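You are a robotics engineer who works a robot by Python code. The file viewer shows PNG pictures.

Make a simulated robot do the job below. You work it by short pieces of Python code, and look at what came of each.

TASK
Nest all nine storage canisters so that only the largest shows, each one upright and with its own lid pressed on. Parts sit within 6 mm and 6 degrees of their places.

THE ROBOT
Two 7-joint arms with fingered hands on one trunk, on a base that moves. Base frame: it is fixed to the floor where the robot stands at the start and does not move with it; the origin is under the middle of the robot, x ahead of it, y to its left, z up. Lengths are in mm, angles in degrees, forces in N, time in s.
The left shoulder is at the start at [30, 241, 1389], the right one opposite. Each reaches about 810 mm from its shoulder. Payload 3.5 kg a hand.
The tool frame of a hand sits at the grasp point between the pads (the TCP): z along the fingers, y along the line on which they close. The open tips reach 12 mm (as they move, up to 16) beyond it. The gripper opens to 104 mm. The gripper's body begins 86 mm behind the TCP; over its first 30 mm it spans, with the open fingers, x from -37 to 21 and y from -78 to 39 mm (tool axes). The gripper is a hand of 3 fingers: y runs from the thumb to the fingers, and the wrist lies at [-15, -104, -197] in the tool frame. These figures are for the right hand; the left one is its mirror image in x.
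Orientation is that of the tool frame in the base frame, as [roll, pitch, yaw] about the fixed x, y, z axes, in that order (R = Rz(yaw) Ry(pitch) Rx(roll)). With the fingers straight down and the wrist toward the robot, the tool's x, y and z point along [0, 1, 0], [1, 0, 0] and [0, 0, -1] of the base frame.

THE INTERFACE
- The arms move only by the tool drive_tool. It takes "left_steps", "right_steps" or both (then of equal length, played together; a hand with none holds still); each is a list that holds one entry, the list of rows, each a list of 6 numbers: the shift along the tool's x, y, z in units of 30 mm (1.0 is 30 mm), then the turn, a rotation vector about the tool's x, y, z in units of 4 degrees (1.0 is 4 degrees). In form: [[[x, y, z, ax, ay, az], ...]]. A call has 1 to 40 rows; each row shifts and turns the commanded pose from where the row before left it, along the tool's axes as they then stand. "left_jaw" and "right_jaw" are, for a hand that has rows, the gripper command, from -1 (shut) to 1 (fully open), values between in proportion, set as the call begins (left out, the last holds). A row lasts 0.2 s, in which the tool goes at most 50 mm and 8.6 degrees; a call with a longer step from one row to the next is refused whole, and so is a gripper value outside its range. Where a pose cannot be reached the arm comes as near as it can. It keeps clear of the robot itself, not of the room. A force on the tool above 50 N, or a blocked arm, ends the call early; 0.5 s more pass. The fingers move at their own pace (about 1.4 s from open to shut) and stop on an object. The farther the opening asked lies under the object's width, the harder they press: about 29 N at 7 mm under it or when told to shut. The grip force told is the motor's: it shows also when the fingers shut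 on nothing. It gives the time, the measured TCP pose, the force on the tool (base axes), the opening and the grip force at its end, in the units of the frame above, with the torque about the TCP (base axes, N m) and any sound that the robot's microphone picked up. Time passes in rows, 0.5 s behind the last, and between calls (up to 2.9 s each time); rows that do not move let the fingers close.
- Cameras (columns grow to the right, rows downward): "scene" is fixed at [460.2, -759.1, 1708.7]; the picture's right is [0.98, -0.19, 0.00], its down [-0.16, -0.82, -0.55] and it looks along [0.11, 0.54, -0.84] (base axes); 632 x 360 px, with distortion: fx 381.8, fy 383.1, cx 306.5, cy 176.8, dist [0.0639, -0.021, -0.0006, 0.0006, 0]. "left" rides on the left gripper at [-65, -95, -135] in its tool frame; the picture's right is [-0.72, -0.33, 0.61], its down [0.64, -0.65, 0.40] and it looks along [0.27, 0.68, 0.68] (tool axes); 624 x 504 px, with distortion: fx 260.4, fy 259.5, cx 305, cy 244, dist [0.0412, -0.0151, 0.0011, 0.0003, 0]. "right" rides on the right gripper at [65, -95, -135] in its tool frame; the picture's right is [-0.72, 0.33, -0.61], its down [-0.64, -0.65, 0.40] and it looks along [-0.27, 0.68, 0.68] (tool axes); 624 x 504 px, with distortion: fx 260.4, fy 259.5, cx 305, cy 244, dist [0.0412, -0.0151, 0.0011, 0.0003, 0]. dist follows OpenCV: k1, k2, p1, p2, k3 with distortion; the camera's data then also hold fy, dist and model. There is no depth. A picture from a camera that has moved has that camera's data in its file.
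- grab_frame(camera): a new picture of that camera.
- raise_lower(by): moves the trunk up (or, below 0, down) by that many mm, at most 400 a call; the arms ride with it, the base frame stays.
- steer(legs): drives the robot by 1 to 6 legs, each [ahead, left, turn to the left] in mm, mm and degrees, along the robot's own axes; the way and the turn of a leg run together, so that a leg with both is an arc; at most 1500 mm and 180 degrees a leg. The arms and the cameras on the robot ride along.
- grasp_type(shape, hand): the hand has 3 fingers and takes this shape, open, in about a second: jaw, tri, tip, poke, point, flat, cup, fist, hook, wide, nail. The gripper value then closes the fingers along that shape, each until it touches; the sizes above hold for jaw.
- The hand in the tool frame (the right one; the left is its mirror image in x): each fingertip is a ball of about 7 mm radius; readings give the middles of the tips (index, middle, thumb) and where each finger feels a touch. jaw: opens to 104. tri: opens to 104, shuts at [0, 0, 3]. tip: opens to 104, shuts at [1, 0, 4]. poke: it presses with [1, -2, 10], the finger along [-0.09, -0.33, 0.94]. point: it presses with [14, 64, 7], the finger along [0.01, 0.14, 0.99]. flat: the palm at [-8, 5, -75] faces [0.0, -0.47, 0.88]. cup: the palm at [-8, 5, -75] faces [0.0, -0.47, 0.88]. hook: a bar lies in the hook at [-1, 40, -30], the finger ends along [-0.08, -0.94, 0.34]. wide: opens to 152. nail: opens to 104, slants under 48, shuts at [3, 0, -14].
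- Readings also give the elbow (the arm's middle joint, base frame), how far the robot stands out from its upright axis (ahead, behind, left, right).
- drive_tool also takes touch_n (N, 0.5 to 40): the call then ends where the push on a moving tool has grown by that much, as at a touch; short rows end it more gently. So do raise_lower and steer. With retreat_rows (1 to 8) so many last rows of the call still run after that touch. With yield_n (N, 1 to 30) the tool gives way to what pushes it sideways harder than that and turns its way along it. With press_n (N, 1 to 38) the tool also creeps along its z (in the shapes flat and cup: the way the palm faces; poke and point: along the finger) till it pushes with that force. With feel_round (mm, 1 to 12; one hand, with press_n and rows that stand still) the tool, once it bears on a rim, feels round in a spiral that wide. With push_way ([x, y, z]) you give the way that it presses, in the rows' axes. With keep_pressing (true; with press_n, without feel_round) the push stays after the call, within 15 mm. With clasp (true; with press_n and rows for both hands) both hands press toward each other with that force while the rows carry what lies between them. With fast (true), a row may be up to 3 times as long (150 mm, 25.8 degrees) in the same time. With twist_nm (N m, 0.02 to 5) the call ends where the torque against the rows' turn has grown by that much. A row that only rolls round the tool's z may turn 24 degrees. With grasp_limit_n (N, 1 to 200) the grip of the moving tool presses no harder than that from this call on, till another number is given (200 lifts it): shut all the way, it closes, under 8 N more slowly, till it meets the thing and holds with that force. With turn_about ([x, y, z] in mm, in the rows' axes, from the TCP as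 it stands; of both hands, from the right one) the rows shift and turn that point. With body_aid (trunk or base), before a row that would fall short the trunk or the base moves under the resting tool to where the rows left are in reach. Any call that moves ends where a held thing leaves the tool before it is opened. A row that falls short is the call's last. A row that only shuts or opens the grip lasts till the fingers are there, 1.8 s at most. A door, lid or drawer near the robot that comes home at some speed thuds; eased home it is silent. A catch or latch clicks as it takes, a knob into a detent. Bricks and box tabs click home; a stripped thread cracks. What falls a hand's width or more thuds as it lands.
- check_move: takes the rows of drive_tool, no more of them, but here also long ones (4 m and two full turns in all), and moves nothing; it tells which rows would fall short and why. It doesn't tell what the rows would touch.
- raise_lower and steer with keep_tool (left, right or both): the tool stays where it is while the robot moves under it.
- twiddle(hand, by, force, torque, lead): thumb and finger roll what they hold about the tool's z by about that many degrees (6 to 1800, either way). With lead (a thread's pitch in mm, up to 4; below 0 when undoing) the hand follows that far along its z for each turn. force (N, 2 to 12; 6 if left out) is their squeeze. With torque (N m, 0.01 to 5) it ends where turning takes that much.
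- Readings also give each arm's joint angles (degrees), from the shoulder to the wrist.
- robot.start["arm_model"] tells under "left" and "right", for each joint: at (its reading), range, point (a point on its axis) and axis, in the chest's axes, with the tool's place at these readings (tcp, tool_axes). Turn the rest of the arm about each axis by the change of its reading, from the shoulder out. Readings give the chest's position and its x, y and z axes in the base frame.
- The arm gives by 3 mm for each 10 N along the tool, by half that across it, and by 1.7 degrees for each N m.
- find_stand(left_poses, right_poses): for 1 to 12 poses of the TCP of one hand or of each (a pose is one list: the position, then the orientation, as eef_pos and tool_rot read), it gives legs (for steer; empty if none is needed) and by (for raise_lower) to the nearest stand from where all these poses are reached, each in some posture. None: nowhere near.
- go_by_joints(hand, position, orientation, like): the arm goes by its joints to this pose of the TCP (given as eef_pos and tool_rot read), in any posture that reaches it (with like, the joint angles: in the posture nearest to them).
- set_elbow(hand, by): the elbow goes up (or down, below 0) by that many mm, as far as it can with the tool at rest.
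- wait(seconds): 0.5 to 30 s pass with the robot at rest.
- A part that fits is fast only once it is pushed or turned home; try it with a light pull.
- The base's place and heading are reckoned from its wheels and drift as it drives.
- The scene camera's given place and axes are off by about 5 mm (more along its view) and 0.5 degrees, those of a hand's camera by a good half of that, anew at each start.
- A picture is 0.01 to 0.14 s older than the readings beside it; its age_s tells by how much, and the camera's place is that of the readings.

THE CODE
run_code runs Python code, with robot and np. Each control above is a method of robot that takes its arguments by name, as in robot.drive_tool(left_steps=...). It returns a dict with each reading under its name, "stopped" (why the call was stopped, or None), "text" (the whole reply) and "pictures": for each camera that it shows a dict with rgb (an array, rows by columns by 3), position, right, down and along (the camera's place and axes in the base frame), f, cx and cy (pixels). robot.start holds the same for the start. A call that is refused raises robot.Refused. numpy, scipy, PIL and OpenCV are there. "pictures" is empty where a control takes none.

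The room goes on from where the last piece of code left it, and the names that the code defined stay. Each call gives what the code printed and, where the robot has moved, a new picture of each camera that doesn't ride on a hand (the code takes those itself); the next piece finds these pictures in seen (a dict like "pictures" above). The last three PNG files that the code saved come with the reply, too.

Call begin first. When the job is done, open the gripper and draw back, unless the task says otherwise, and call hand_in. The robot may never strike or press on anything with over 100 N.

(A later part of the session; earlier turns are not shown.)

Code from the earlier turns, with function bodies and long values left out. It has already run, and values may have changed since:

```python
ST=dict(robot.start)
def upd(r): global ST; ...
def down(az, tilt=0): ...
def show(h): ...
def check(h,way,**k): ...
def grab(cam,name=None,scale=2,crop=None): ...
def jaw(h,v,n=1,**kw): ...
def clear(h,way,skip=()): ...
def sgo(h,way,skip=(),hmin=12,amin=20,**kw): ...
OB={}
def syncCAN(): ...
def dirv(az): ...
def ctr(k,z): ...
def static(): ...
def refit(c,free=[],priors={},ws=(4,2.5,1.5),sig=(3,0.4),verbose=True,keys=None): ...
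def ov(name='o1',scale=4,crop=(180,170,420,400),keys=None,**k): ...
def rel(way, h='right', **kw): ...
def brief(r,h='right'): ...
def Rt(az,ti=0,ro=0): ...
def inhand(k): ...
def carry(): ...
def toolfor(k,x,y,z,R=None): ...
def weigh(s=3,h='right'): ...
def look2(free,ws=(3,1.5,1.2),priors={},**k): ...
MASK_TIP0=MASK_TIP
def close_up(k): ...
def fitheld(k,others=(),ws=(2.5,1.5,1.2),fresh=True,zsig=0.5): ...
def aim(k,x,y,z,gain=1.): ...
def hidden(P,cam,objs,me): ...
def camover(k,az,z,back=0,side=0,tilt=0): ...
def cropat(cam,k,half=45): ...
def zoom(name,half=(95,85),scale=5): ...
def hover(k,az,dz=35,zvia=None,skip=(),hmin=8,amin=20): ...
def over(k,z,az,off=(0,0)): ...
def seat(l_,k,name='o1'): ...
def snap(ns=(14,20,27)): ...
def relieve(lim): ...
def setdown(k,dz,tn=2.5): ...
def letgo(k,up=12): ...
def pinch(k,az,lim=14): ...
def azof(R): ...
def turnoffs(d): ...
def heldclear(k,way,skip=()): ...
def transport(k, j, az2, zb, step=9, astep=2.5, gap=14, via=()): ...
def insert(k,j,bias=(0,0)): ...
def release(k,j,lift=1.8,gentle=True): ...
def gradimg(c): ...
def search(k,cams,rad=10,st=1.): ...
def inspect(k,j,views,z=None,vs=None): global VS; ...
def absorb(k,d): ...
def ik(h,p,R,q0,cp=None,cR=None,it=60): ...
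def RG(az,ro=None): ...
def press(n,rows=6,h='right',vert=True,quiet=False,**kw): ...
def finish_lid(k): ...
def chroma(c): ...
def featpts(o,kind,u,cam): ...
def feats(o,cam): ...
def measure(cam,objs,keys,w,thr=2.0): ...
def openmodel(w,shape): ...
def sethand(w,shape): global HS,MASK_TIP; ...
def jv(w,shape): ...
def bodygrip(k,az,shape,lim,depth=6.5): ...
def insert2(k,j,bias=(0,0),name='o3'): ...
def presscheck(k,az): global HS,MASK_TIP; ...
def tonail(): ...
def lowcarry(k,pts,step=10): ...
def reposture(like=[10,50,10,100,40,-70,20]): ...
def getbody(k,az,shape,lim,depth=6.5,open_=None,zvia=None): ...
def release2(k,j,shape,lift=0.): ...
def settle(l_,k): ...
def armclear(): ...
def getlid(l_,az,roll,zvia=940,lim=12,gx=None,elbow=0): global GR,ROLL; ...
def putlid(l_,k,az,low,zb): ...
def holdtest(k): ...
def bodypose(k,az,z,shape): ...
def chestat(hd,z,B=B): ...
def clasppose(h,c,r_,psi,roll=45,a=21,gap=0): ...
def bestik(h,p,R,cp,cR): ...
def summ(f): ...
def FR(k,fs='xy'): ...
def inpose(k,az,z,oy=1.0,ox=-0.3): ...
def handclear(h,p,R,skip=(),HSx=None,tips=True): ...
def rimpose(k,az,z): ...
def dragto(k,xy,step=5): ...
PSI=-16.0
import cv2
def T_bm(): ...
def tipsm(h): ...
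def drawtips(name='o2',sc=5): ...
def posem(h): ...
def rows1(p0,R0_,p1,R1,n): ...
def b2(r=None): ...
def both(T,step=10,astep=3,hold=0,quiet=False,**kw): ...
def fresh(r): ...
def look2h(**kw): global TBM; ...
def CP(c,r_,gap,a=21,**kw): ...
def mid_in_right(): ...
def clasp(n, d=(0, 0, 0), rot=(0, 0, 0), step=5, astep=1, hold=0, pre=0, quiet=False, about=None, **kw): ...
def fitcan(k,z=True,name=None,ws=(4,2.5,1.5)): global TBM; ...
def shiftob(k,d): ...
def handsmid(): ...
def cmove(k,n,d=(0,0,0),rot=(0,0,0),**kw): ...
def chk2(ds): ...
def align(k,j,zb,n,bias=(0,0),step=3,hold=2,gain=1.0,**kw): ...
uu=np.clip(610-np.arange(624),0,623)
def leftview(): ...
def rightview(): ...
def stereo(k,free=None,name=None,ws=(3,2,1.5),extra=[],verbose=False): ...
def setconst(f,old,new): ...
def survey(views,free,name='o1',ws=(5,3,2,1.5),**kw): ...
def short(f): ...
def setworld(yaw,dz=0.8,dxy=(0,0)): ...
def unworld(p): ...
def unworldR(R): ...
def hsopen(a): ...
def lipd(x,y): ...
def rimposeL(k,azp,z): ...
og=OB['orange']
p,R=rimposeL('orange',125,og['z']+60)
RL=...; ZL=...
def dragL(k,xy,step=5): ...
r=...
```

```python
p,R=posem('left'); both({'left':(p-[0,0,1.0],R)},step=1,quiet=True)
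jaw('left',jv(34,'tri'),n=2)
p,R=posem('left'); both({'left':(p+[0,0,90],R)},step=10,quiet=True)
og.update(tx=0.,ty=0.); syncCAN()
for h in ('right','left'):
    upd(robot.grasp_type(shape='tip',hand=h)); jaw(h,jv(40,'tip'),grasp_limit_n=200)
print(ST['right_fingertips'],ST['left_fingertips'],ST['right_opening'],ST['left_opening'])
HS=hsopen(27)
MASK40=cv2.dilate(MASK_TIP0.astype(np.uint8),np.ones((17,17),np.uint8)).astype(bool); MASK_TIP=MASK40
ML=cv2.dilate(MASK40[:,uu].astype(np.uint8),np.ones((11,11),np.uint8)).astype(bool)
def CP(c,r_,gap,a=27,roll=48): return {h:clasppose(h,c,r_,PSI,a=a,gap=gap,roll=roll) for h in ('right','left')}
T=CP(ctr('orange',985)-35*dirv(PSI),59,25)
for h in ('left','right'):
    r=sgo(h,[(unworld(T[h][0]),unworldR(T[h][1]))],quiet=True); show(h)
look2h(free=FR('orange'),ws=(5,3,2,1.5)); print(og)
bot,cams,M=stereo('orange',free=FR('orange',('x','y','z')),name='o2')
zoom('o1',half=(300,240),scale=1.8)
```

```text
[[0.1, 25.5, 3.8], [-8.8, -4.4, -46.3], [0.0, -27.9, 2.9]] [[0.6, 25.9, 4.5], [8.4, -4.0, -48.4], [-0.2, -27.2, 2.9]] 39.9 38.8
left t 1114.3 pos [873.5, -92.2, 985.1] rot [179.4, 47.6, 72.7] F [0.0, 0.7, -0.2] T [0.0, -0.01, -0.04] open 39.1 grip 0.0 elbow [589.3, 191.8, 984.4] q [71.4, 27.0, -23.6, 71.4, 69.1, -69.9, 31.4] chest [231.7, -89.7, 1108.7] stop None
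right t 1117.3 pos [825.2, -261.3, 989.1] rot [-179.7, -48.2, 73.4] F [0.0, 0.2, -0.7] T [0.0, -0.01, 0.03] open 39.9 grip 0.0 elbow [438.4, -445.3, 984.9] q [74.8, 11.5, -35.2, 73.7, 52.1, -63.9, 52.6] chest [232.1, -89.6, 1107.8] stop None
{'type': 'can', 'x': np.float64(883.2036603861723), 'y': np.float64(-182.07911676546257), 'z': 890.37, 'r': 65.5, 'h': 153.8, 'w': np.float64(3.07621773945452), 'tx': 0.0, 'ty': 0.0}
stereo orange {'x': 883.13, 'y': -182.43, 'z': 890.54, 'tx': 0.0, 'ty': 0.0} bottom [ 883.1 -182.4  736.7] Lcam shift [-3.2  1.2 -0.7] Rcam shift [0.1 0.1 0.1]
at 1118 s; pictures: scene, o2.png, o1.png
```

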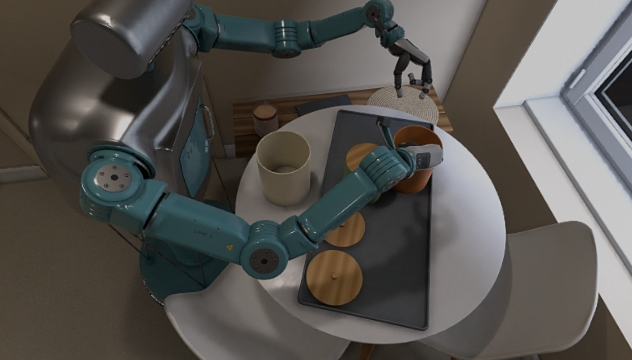

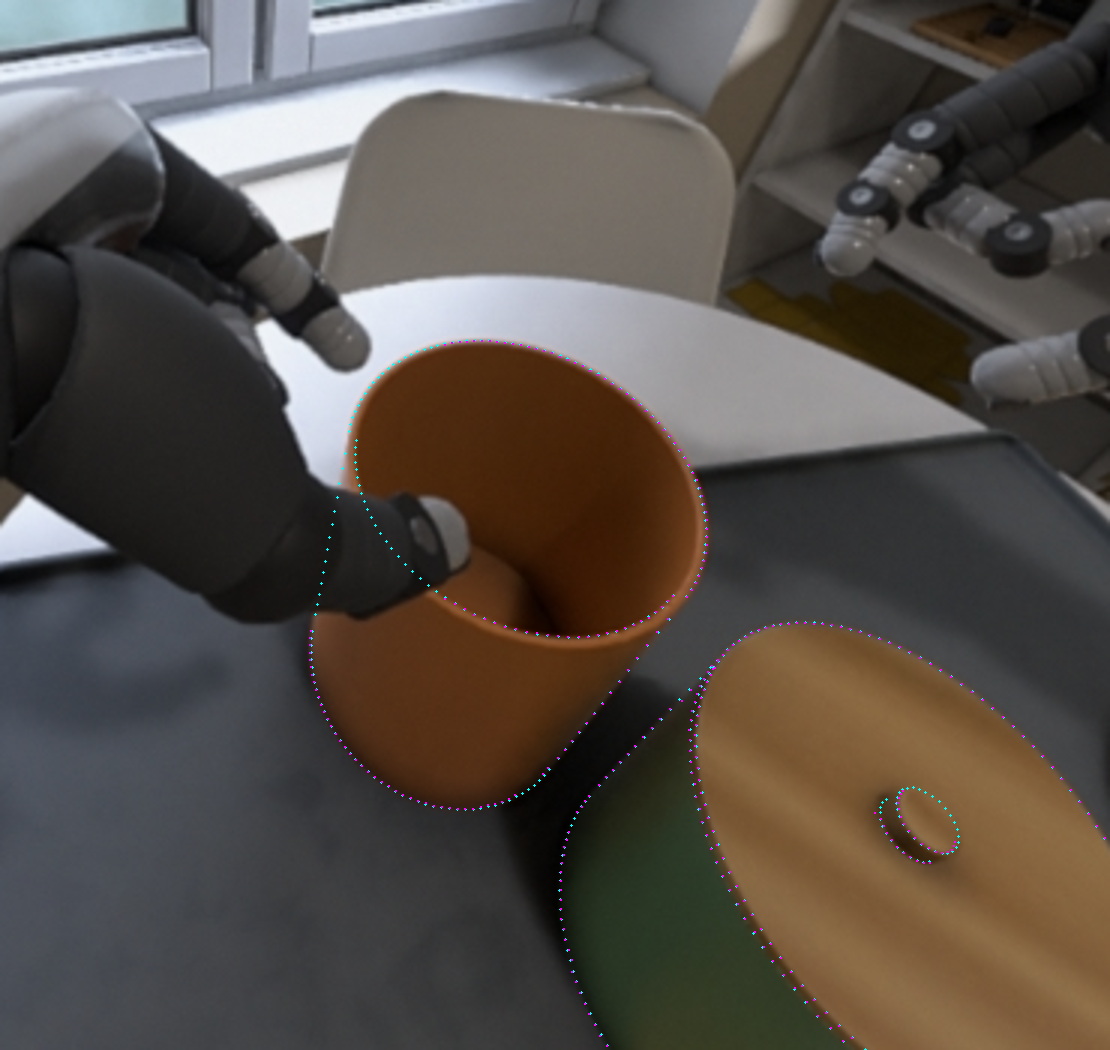

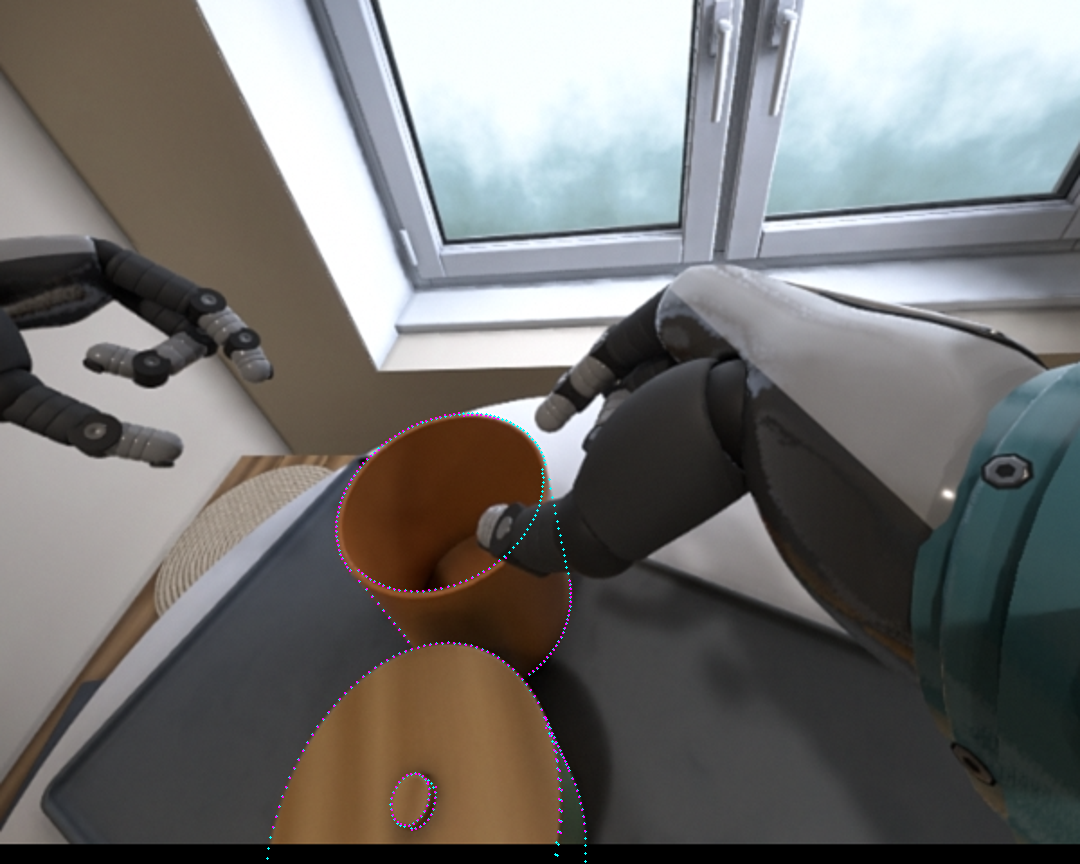

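```python
syncCAN(); gr=OB['green']; cc=ctr('green',gr['z'])
for h in ('right','left'):
    w=[CP(cc+[0,0,90],59,18)[h],CP(cc+[0,0,-11],59,10)[h],CP(cc+[0,0,-11],59,-5)[h],CP(cc+[0,0,165],59,-5)[h],CP(ctr('orange',1042)+8*dirv(PSI),59,-5)[h],CP(ctr('orange',908)+8*dirv(PSI),59,-5)[h]]
    print(h,check(h,[(unworld(p),unworldR(R)) for p,R in w]).split('\n')[0],clear(h,w[:4],skip=('green',)))
r=both(CP(cc+[0,0,90],59,18),step=14,quiet=True)
look2h(free=FR('green'))
r=both(CP(cc+[0,0,25],59,14),step=10,quiet=True)
look2h(free=FR('green')); print(gr['x'],gr['y']); cc=ctr('green',gr['z'])
r=both(CP(cc+[0,0,-11],59,11),step=5,touch_n=4)
look2h(free=FR('green')); print(gr['x'],gr['y']); cc=ctr('green',gr['z'])
print({h:v[0] for h,v in CP(cc+[0,0,-11],59,11).items()})
bot,cams,M=stereo('green',name='o2')
zoom('o1',half=(300,240),scale=1.8)
```

```text
right every row is in reach ({'hand': (80, 'orange'), 'arm': (45, 'chair')}, np.float64(0.0), array([ 70.66,  20.08, -31.33, 103.47,  52.14, -79.53,  68.31]))
left every row is in reach ({'hand': (19, 'orange'), 'arm': (130, 'table')}, np.float64(0.0), array([ 67.76,  27.46, -24.76, 104.1 ,  60.17, -79.92,  61.32]))
742.2566131277182 -200.22392947033632
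  right p [ 720.4 -272.   866.3] rot [-179.8  -48.    73.9] F [0.6, 0.9, 0.2] T [-0.02, 0.01, 0.0] open 39.9 touch None
  left p [ 762.7 -131.1  866.6] rot [179.9  48.   74.1] F [0.3, -1.2, -0.2] T [0.04, -0.02, -0.02] open 39.1 touch None
  stopped: None []
742.289153395084 -200.2380432759052
{'right': array([ 721.89, -271.38,  867.64]), 'left': array([ 762.69, -129.09,  867.64])}
stereo green {'x': 741.95, 'y': -200.19, 'z': 876.63, 'tx': -0.11, 'ty': -0.25} bottom [ 742.5 -200.5  736.6] Lcam shift [-2.1  2.4 -2.5] Rcam shift [-0.7  0.4 -0.5]
at 1126 s; pictures: scene, o2.png, o1.png
```

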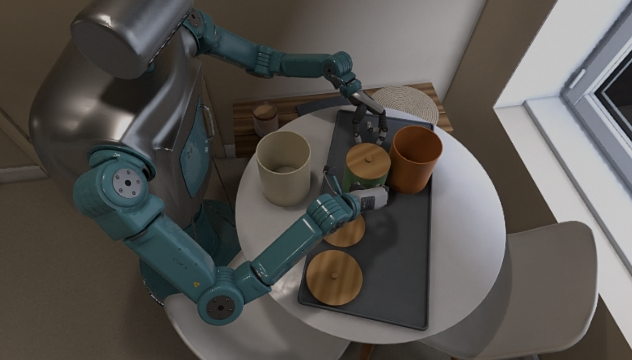

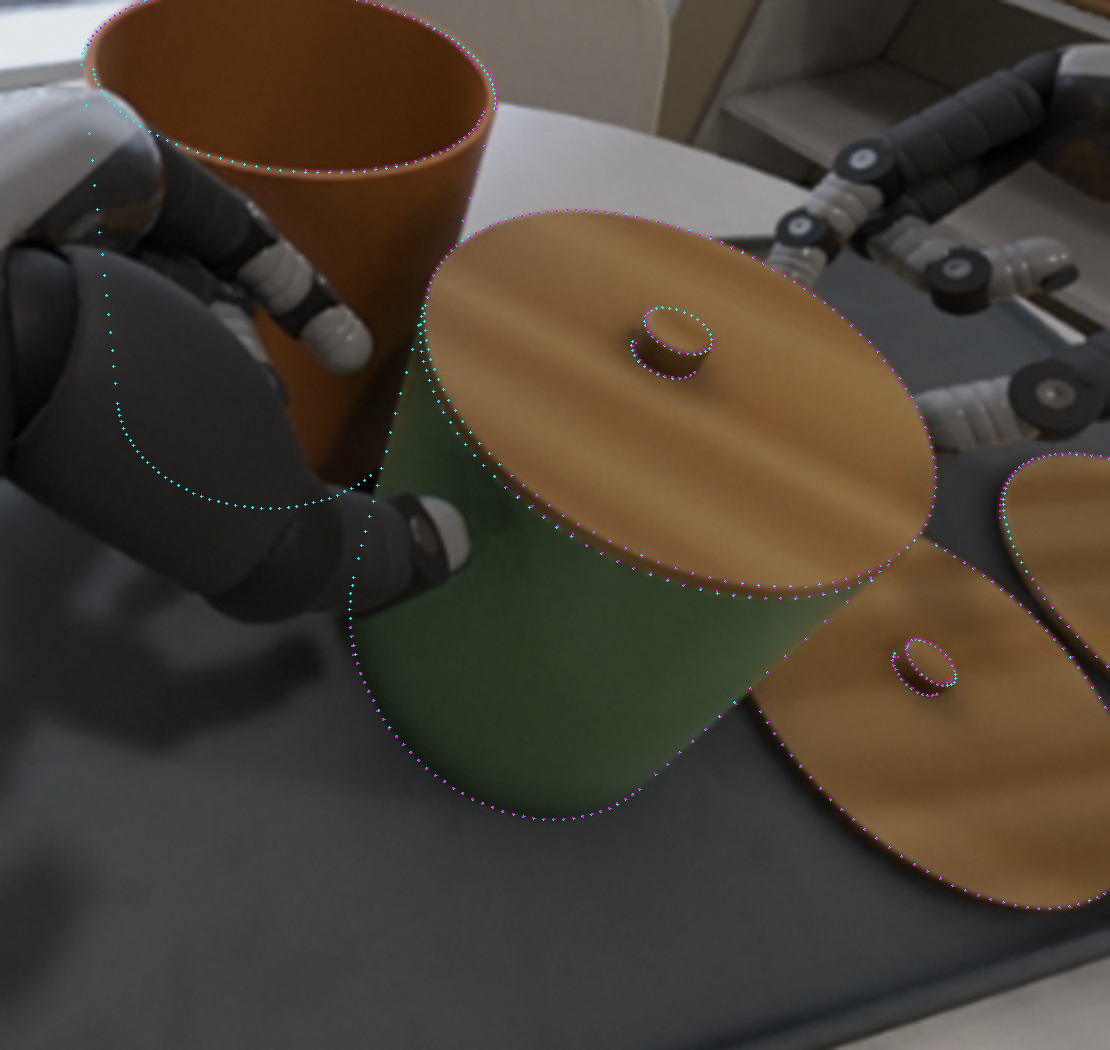

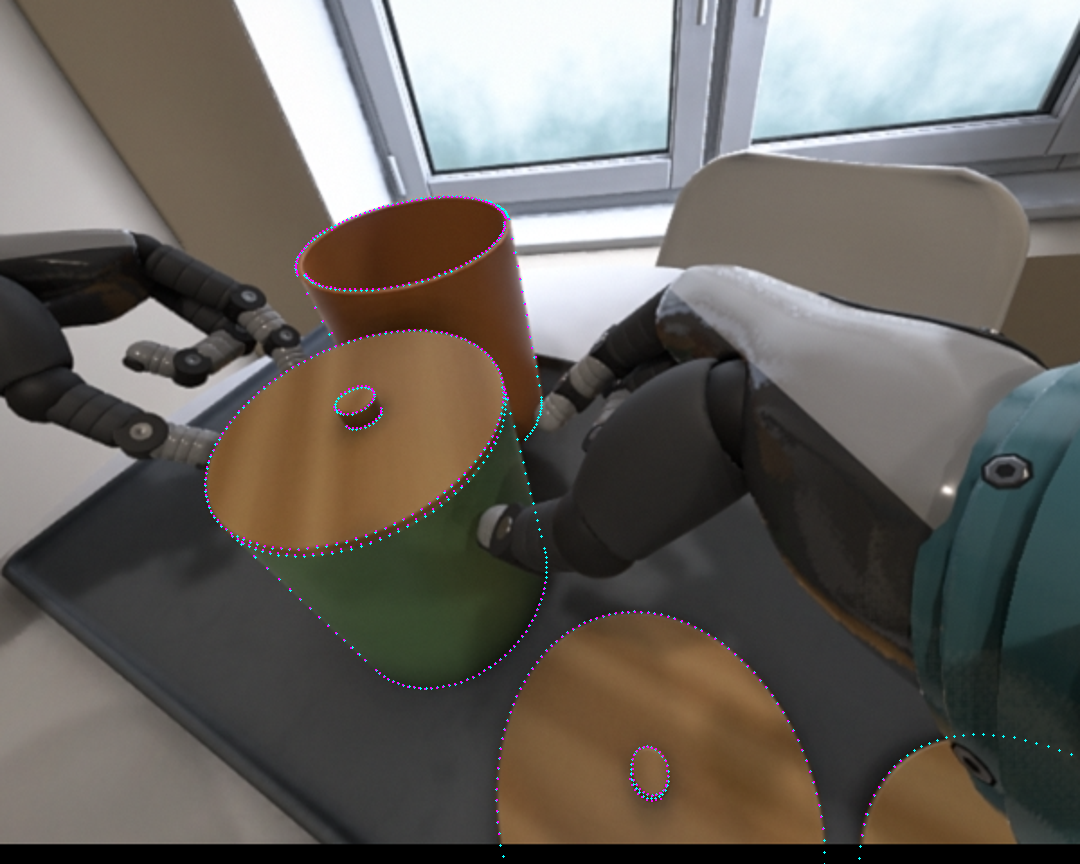

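```python
print(ST['right_elbow'],ST['left_elbow'],armclear())
gr.update(tx=0.,ty=0.,z=876.7); cc=ctr('green',gr['z'])
r=both(CP(cc+[0,0,-11],59,4),step=3,touch_n=3,hold=2,quiet=True)
look2h()
r=both(CP(cc+[0,0,-11],59,3),step=1.5,touch_n=3,hold=2)
print({h:v[0] for h,v in CP(cc+[0,0,-11],59,3).items()})
r=clasp(12,hold=8)
r=clasp(23,hold=10)
bot=fitcan('green'); print(ST['right_fingertips'],ST['left_fingertips'])
if r['stopped'] is None and all(t is not None for t in (ST['right_touch'][0],ST['right_touch'][2],ST['left_touch'][0],ST['left_touch'][2])):
    r=clasp(23,d=(0,0,15),step=2,hold=4); shiftob('green',(-2,0,9))
    bot=fitcan('green',ws=(6,4,2.5,1.5)); print(ST['right_fingertips'],ST['left_fingertips'])
    fresh(robot.wait(seconds=5))
    bot=fitcan('green',name='o1'); b2()
```

```text
[331.3, -485.9, 892.2] [514.8, 222.7, 891.2] (np.float64(42.84306010695943), 'chair')
  right p [ 722.7 -263.4  867. ] rot [-180.   -48.    74.5] F [-0.17, 0.01, -0.43] T [-0.01, 0.04, 0.01] open 39.9 touch None
  left p [ 760.9 -136.5  867.1] rot [-179.5   47.9   74.2] F [-0.29, 0.15, 0.22] T [0.0, 0.02, 0.03] open 39.1 touch None
  stopped: None []
{'right': array([ 723.75, -263.65,  867.54]), 'left': array([ 760.14, -136.74,  867.54])}
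  right p [ 726.8 -257.7  868.2] rot [-180.   -47.5   74. ] F [-2.2, -8.56, 0.94] T [-0.05, 0.02, 0.03] open 43.8 touch [[2.6, 31.3, 10.5], None, [2.1, -29.4, 8.5]]
  left p [ 760.1 -143.3  868.6] rot [-179.4   47.8   74.4] F [2.04, 8.54, 1.43] T [0.05, 0.03, -0.07] open 42.4 touch [[-2.7, 29.7, 11.1], None, [-1.0, -31.4, 9.4]]
  stopped: None []
  right p [ 728.  -255.2  868.4] rot [-179.8  -47.2   73.4] F [-7.17, -20.33, 2.71] T [-0.08, 0.2, -0.07] open 43.8 touch [[1.4, 29.7, 10.8], None, [-2.6, -30.2, 8.7]]
  left p [ 761.4 -144.6  868.5] rot [-179.1   47.4   75.2] F [4.7, 20.68, 2.18] T [0.2, 0.1, 0.05] open 42.3 touch [[-1.0, 28.9, 10.6], None, [1.3, -31.8, 8.7]]
  stopped: None []
green {'x': 743.3, 'y': -200.29, 'z': 876.32, 'tx': -0.2, 'ty': -0.37} bottom [ 744.2 -200.8  736.3]
   top - hands mid [-2.38 -0.06  7.99] span 115.5 dz l-r -0.1
[[-1.9, 29.2, 3.8], [-9.3, -4.4, -52.0], [-5.4, -29.3, 2.2]] [[1.2, 27.8, 4.1], [8.8, -4.1, -53.4], [5.3, -28.6, 2.1]]
  right p [ 729.8 -254.5  880.1] rot [179.8 -46.8  73.1] F [-6.45, -22.2, -2.73] T [-0.19, 0.03, -0.29] open 43.7 touch [[1.4, 31.4, 10.2], None, [-2.7, -28.4, 6.3]]
  left p [ 761.3 -146.2  879.5] rot [-179.7   47.1   75.3] F [6.48, 22.3, -3.83] T [0.2, -0.03, 0.31] open 42.3 touch [[-1.8, 30.1, 11.3], None, [4.8, -29.5, 10.6]]
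  stopped: None []
green {'x': 744.46, 'y': -200.82, 'z': 886.99, 'tx': -0.39, 'ty': -1.6} bottom [ 748.4 -201.8  747. ]
   top - hands mid [-1.95  0.15  6.62] span 112.7 dz l-r -0.4
[[-2.3, 29.9, 4.4], [-9.3, -4.4, -52.0], [-6.2, -29.5, 2.3]] [[1.2, 28.8, 4.2], [8.8, -4.1, -53.4], [7.0, -29.4, 1.7]]
green {'x': 744.43, 'y': -200.79, 'z': 887.0, 'tx': -0.42, 'ty': -1.6} bottom [ 748.3 -201.8  747.1]
   top - hands mid [-1.96  0.15  6.61] span 112.7 dz l-r -0.3
  right p [ 730.6 -255.1  880.6] rot [-179.5  -46.9   72.6] F [-6.33, -22.03, -3.04] T [-0.15, 0.02, -0.32] open 43.7 touch [[0.7, 31.3, 9.8], None, [-2.7, -28.4, 7.3]]
  left p [ 762.1 -146.8  880.2] rot [-178.8   47.    75.9] F [6.77, 21.92, -3.76] T [0.19, -0.05, 0.31] open 42.3 touch [[-1.5, 30.2, 11.2], None, [3.7, -30.3, 10.0]]
at 1142 s; pictures: scene, o1.png
```

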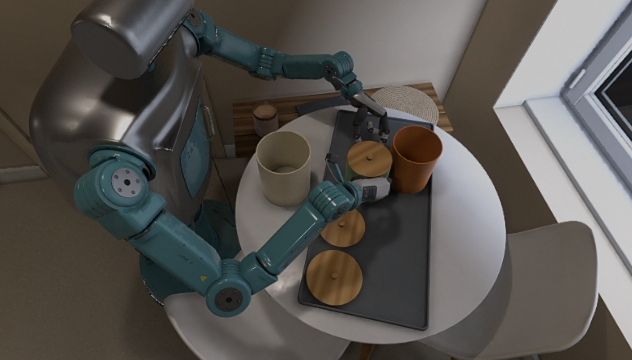

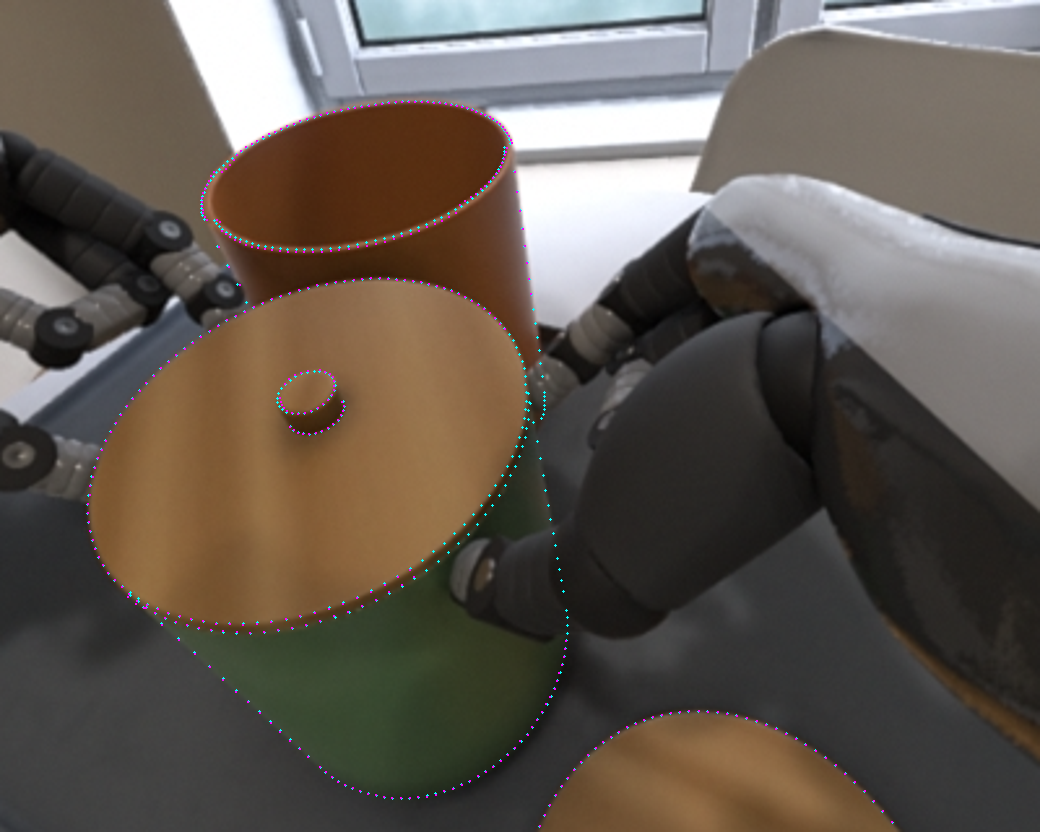

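```python
o=OB['green']; g=OB['orange']; g.update(x=883.15,y=-182.3,z=890.5)
r=cmove('green',23,d=(-3,0,8),rot=(-o['tx'],-o['ty'],0),step=2,astep=0.5,hold=2,quiet=True)
bot=fitcan('green')
dz=g['z']+15+o['h']-o['z']
r=cmove('green',23,d=(0,0,dz),step=8,hold=1)
bot=fitcan('green')
if r['stopped'] is None and bot[2]>g['z']+9:
    r=cmove('green',23,d=(g['x']-o['x'],g['y']-o['y'],0),step=7,hold=2)
    bot=fitcan('green',name='o1'); bot,cams,M=stereo('green',name='o2')
```

```text
green {'x': 741.62, 'y': -200.66, 'z': 894.75, 'tx': -0.59, 'ty': -0.51} bottom [ 742.9 -202.1  754.8]
   top - hands mid [-1.66  0.88  6.2 ] span 110.9 dz l-r -0.8
  right p [ 727.  -256.4 1038.9] rot [-177.4  -46.8   70.6] F [-5.8, -21.9, -2.1] T [-0.18, 0.03, -0.27] open 43.9 touch [[0.8, 31.2, 10.5], None, [-4.2, -28.2, 8.4]]
  left p [ 758.2 -148.9 1039.5] rot [-177.2   46.7   77. ] F [5.9, 22.1, -3.9] T [0.22, -0.04, 0.29] open 42.1 touch [[-1.0, 29.7, 11.1], None, [4.0, -30.0, 9.4]]
  stopped: None []
green {'x': 742.41, 'y': -199.71, 'z': 1046.28, 'tx': -1.13, 'ty': -0.3} bottom [ 743.1 -202.5  906.3]
   top - hands mid [-1.26  0.49  5.06] span 111.8 dz l-r -0.1
  right p [ 869.5 -235.1 1040.8] rot [-177.2  -46.5   70.9] F [-5.04, -22.54, -2.29] T [-0.16, -0.03, -0.34] open 44.5 touch [[1.7, 32.5, 9.1], None, [-4.0, -27.7, 7.5]]
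  left p [ 901.1 -128.1 1037.7] rot [-176.8   46.9   77.4] F [5.56, 22.25, -4.15] T [0.23, 0.0, 0.2] open 42.1 touch [[-1.0, 29.6, 10.8], None, [4.9, -29.9, 10.5]]
  stopped: None []
green {'x': 885.26, 'y': -182.26, 'z': 1042.85, 'tx': -2.79, 'ty': 0.2} bottom [ 884.8 -189.1  903. ]
   top - hands mid [-1.07  1.11  4.85] span 111.6 dz l-r -3.5
stereo green {'x': 884.98, 'y': -183.04, 'z': 1043.28, 'tx': -2.54, 'ty': 0.12} bottom [ 884.7 -189.3  903.4] Lcam shift [-0.6  2.5 -2.9] Rcam shift [-0.2 -0.8  0.1]
at 1154 s; pictures: scene, o1.png, o2.png
```

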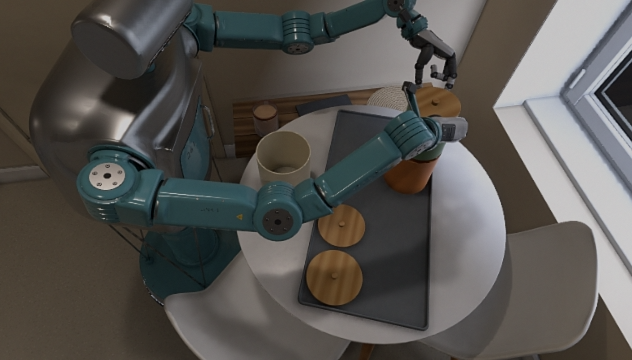

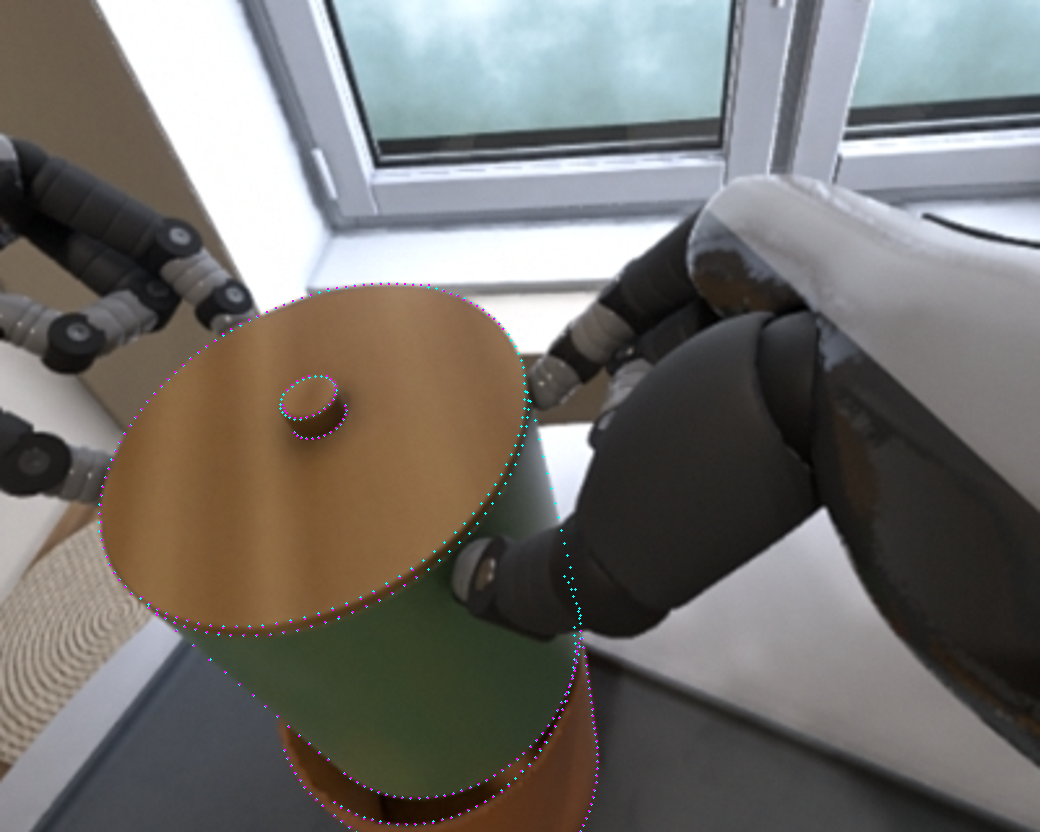

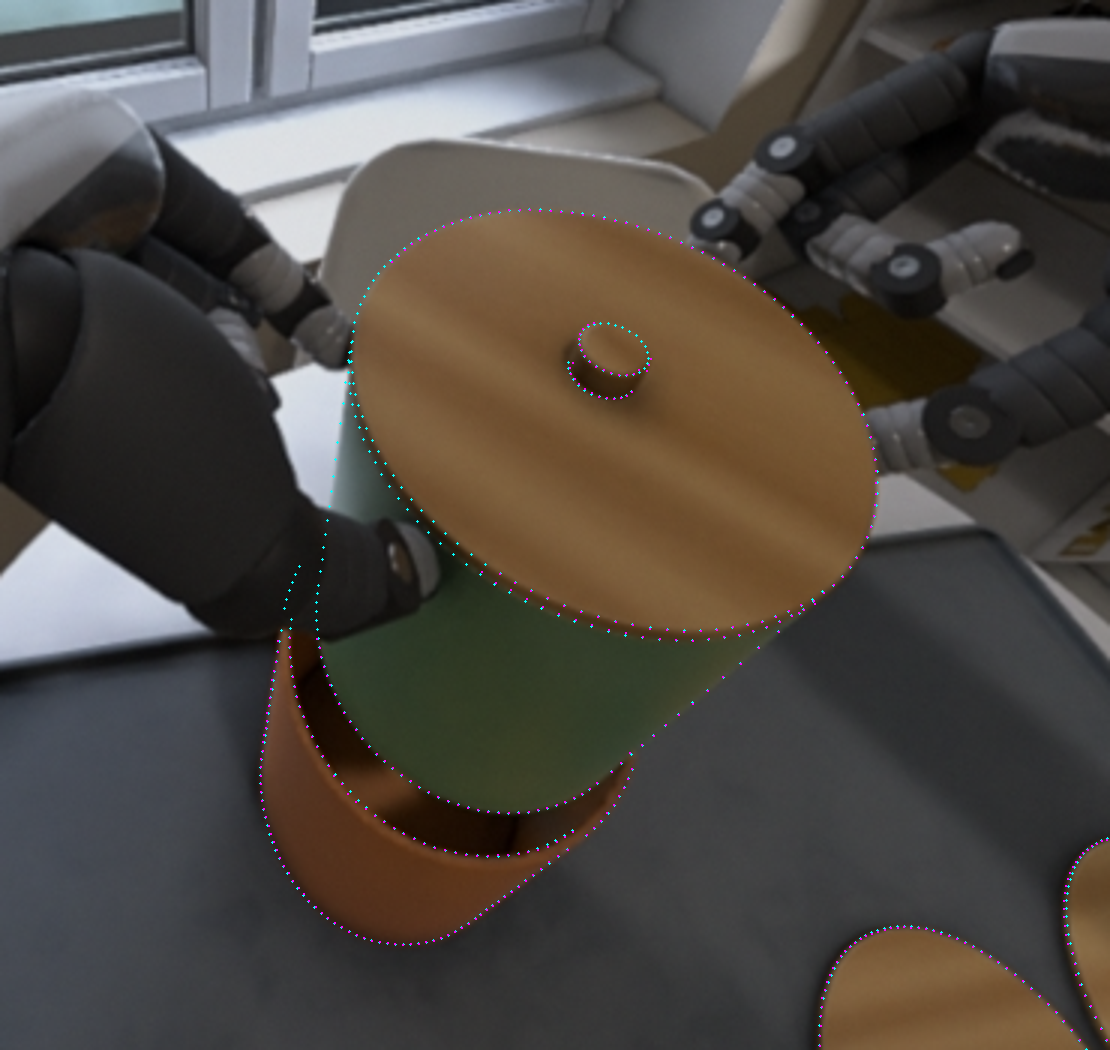

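```python
for zb in (9,5):
    r=align('green','orange',zb,23,step=2,hold=2,quiet=True)
    bot=fitcan('green'); bot,cams,M=stereo('green',name='o2'); print('bottom - orange',(bot-ctr('orange',g['z'])).round(1))
zoom('o1',half=(200,180),scale=2.6)
```

```text
green {'x': 883.39, 'y': -181.83, 'z': 1038.93, 'tx': -0.94, 'ty': 0.26} bottom [ 882.8 -184.1  898.9]
   top - hands mid [-1.49  1.72  6.04] span 110.6 dz l-r -2.0
stereo green {'x': 883.38, 'y': -182.05, 'z': 1038.32, 'tx': -0.73, 'ty': 0.22} bottom [ 882.8 -183.8  898.3] Lcam shift [ 0.2  2.5 -1.8] Rcam shift [ 0.1 -0.1 -0.8]
bottom - orange [-0.3 -1.5  7.8]
green {'x': 883.15, 'y': -182.37, 'z': 1035.06, 'tx': 0.71, 'ty': -0.08} bottom [ 883.3 -180.6  895.1]
   top - hands mid [-1.86  1.18  6.16] span 111.2 dz l-r 0.7
stereo green {'x': 883.14, 'y': -182.9, 'z': 1035.28, 'tx': 0.94, 'ty': -0.09} bottom [ 883.4 -180.6  895.3] Lcam shift [-1.5  3.  -2.5] Rcam shift [ 0.1 -0.5  0.1]
bottom - orange [0.2 1.7 4.8]
at 1158 s; pictures: scene, o2.png, o1.png
```

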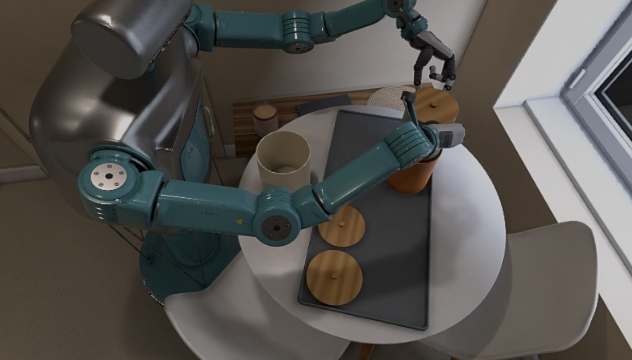

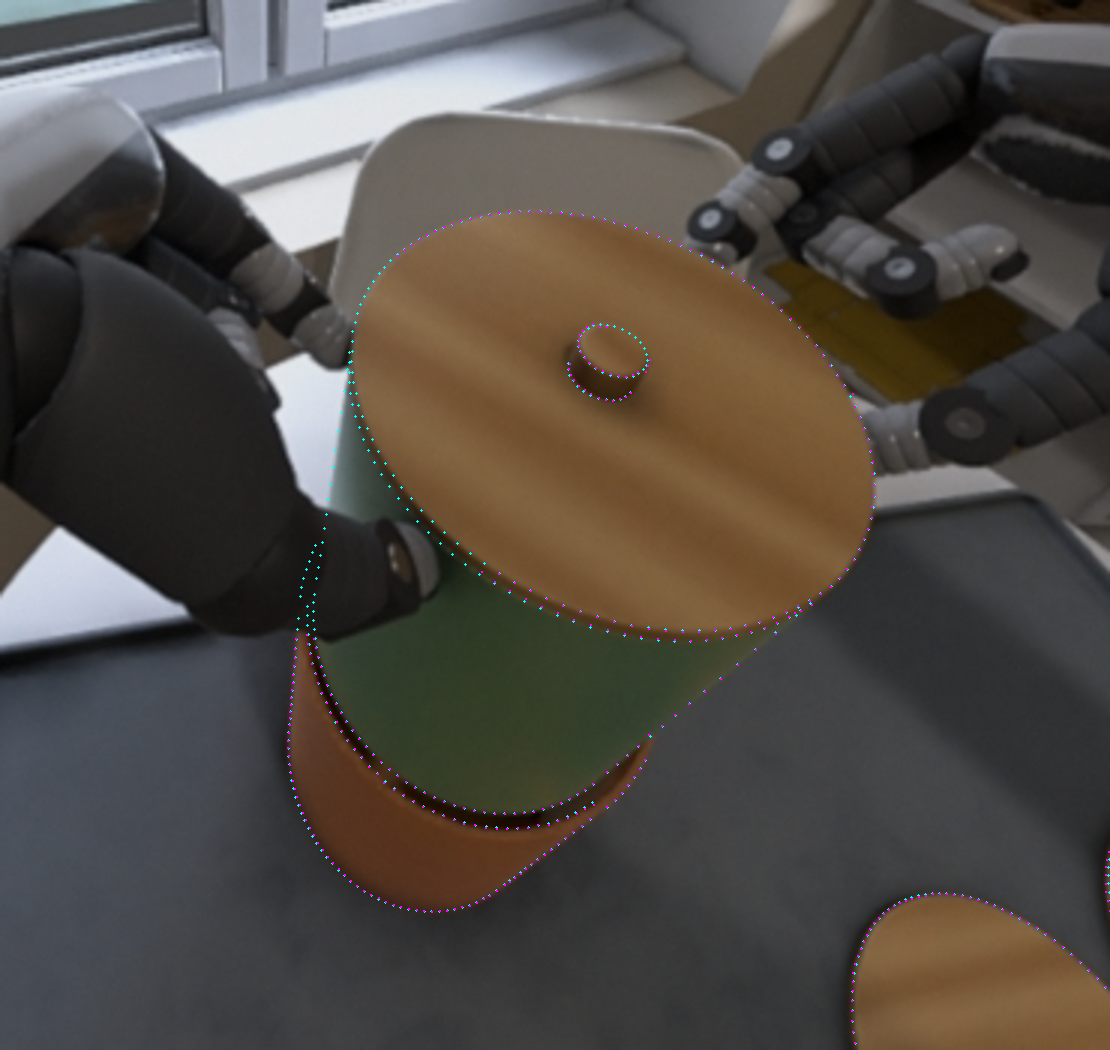

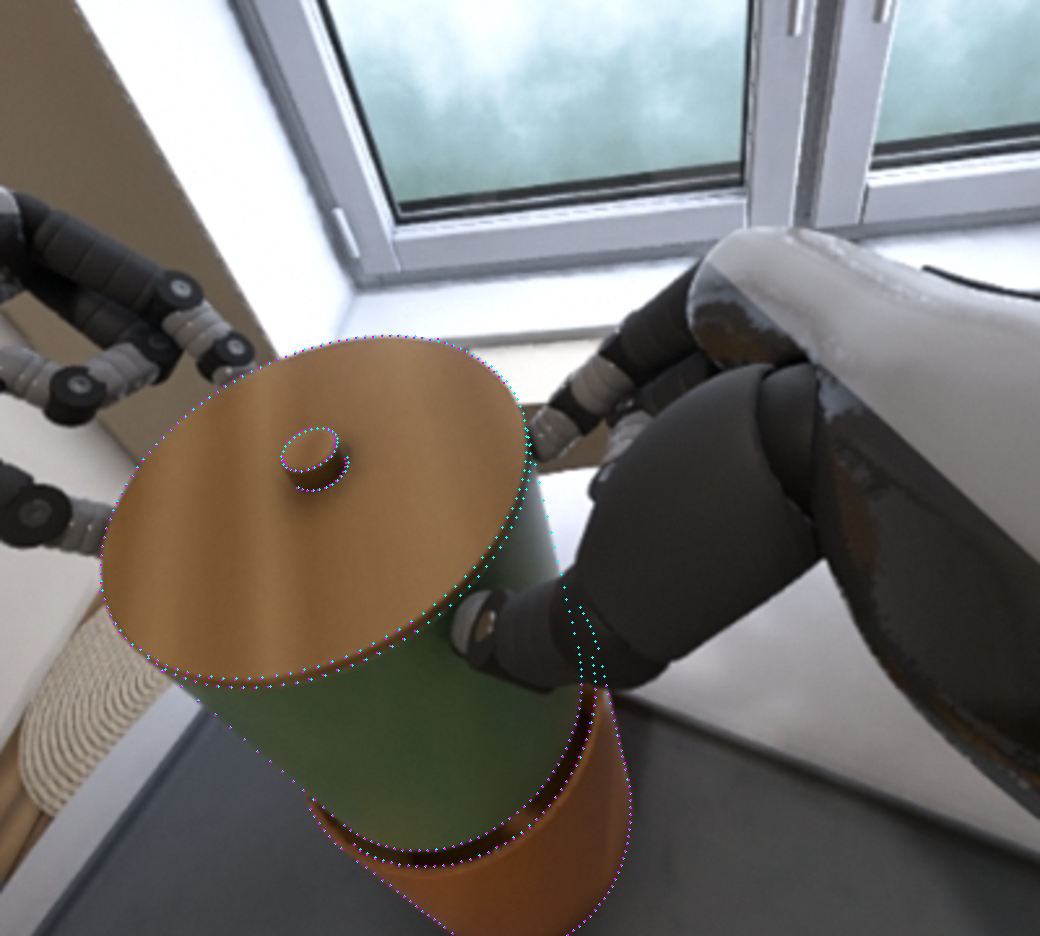

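```python
def fz2(): return ST.get('right_mean force',ST['right_contact_force'])[2]+ST.get('left_mean force',ST['left_contact_force'])[2]
r=align('green','orange',-5,23,step=1.5,hold=3,gain=0.5,quiet=True); print('Fz',fz2(),r['stopped'])
bot=fitcan('green'); bot,cams,M=stereo('green',name='o2'); print('bottom - orange',(bot-ctr('orange',g['z'])).round(1))
if fz2()<-5 and bot[2]<g['z']-2.5:
    r=align('green','orange',-40,23,step=3,hold=3,gain=0.5,quiet=True); print('Fz',fz2(),r['stopped'])
    bot=fitcan('green'); bot,cams,M=stereo('green',name='o2'); print('bottom - orange',(bot-ctr('orange',g['z'])).round(1))
zoom('o1',half=(200,180),scale=2.6)
```

```text
Fz -6.960000000000001 None
green {'x': 883.36, 'y': -181.49, 'z': 1026.1, 'tx': -0.38, 'ty': -0.37} bottom [ 884.3 -182.4  886.1]
   top - hands mid [-1.9   1.39  4.4 ] span 111.8 dz l-r 1.5
stereo green {'x': 883.21, 'y': -181.84, 'z': 1026.26, 'tx': -0.29, 'ty': -0.32} bottom [ 884.  -182.5  886.3] Lcam shift [-0.4  3.2 -4.4] Rcam shift [-0.1 -0.2 -0.1]
bottom - orange [ 0.8 -0.2 -4.2]
Fz -6.699999999999999 None
green {'x': 883.46, 'y': -181.37, 'z': 989.55, 'tx': -0.49, 'ty': -0.15} bottom [ 883.8 -182.6  849.6]
   top - hands mid [-0.76  0.76  4.81] span 112.4 dz l-r 0.0
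stereo green {'x': 883.23, 'y': -181.84, 'z': 990.28, 'tx': -0.35, 'ty': -0.1} bottom [ 883.5 -182.7  850.3] Lcam shift [-0.5  2.6 -1.4] Rcam shift [-0.2 -0.5  0.5]
bottom - orange [  0.3  -0.4 -40.2]
at 1164 s; pictures: scene, o2.png, o1.png
```

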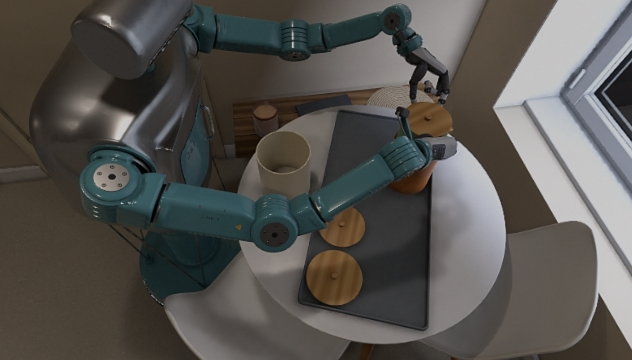

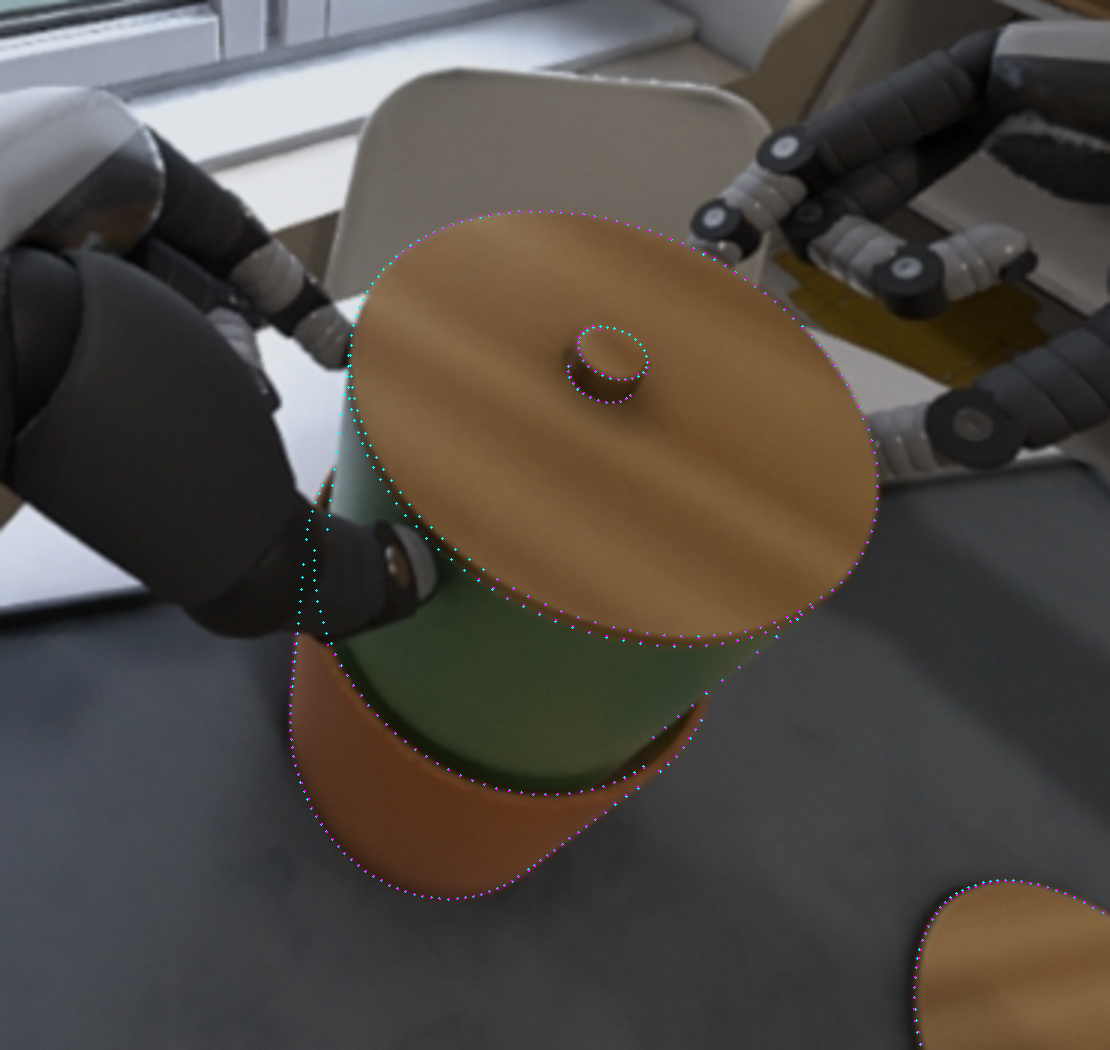

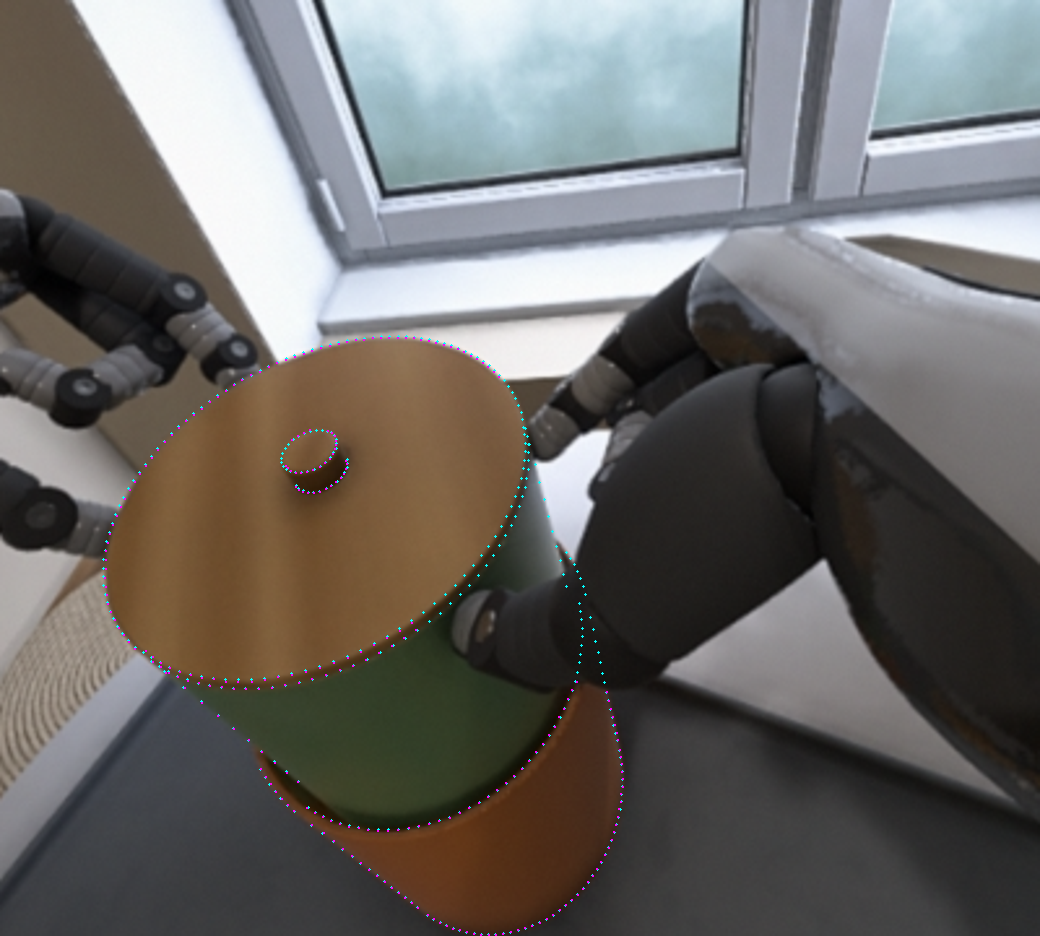

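```python
BI=(-1.3,-0.6)
o.update(inside='orange',only=('top','seam','ktop','kbot'))
r=align('green','orange',-140+60,23,step=4,hold=2,gain=0.5,quiet=True); print('Fz',fz2(),r['stopped'])
bot=fitcan('green'); bot,cams,M=stereo('green'); print('top - orange',(ctr('green',o['z'])-ctr('orange',g['z'])).round(1))
r=align('green','orange',-140+33,20,bias=BI,step=3,hold=2,gain=0.5,quiet=True); print('Fz',fz2(),r['stopped'])
bot=fitcan('green'); bot,cams,M=stereo('green'); print('top - orange',(ctr('green',o['z'])-ctr('orange',g['z'])).round(1))
r=align('green','orange',-140+24,14,bias=BI,step=1.5,hold=4,gain=0.5); print('Fz',fz2(),r['stopped'])
bot=fitcan('green',name='o1'); bot,cams,M=stereo('green',name='o2'); print('top - orange',(ctr('green',o['z'])-ctr('orange',g['z'])).round(1))
```

```text
Fz -7.34 None
green {'x': 883.09, 'y': -182.41, 'z': 949.56, 'tx': -0.15, 'ty': -0.28} bottom [ 883.8 -182.8  809.6]
   top - hands mid [-2.32  1.84  4.61] span 110.9 dz l-r 1.2
stereo green {'x': 882.91, 'y': -182.91, 'z': 950.36, 'tx': -0.0, 'ty': -0.27} bottom [ 883.6 -182.9  810.4] Lcam shift [-1.1  3.5 -1.7] Rcam shift [-0.2 -0.6  0.6]
top - orange [-0.2 -0.6 59.9]
Fz -6.76 None
green {'x': 881.11, 'y': -182.49, 'z': 923.55, 'tx': -0.48, 'ty': 0.07} bottom [ 880.9 -183.7  783.6]
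   top - hands mid [-1.15  1.53  4.63] span 111.5 dz l-r 1.1
stereo green {'x': 881.12, 'y': -182.6, 'z': 923.62, 'tx': -0.38, 'ty': 0.15} bottom [ 880.8 -183.5  783.6] Lcam shift [-0.4  2.5 -2.5] Rcam shift [ 0.  -0.1  0.1]
top - orange [-2.  -0.3 33.1]
  right p [ 864.6 -238.   910.3] rot [-175.3  -50.    70. ] F [-2.4, -13.74, -2.71] T [-0.17, -0.03, -0.22] open 44.4 touch [[1.2, 32.1, 10.3], None, [-1.9, -25.9, 7.6]]
  left p [ 899.6 -130.8  910.9] rot [-175.2   44.3   77.6] F [2.48, 14.32, -3.73] T [0.09, -0.02, -0.01] open 42.1 touch [[-1.2, 28.1, 11.0], None, [4.2, -31.4, 8.5]]
  stopped: None []
Fz -6.4399999999999995 None
green {'x': 881.7, 'y': -181.7, 'z': 914.89, 'tx': -0.95, 'ty': 0.16} bottom [ 881.3 -184.   774.9]
   top - hands mid [-1.6   1.79  4.33] span 112.8 dz l-r 1.0
stereo green {'x': 881.63, 'y': -182.02, 'z': 915.31, 'tx': -0.89, 'ty': 0.31} bottom [ 880.9 -184.2  775.3] Lcam shift [ 0.6  3.5 -3.2] Rcam shift [-0.1 -0.4  0.3]
top - orange [-1.5  0.3 24.8]
at 1173 s; pictures: scene, o1.png, o2.png
```

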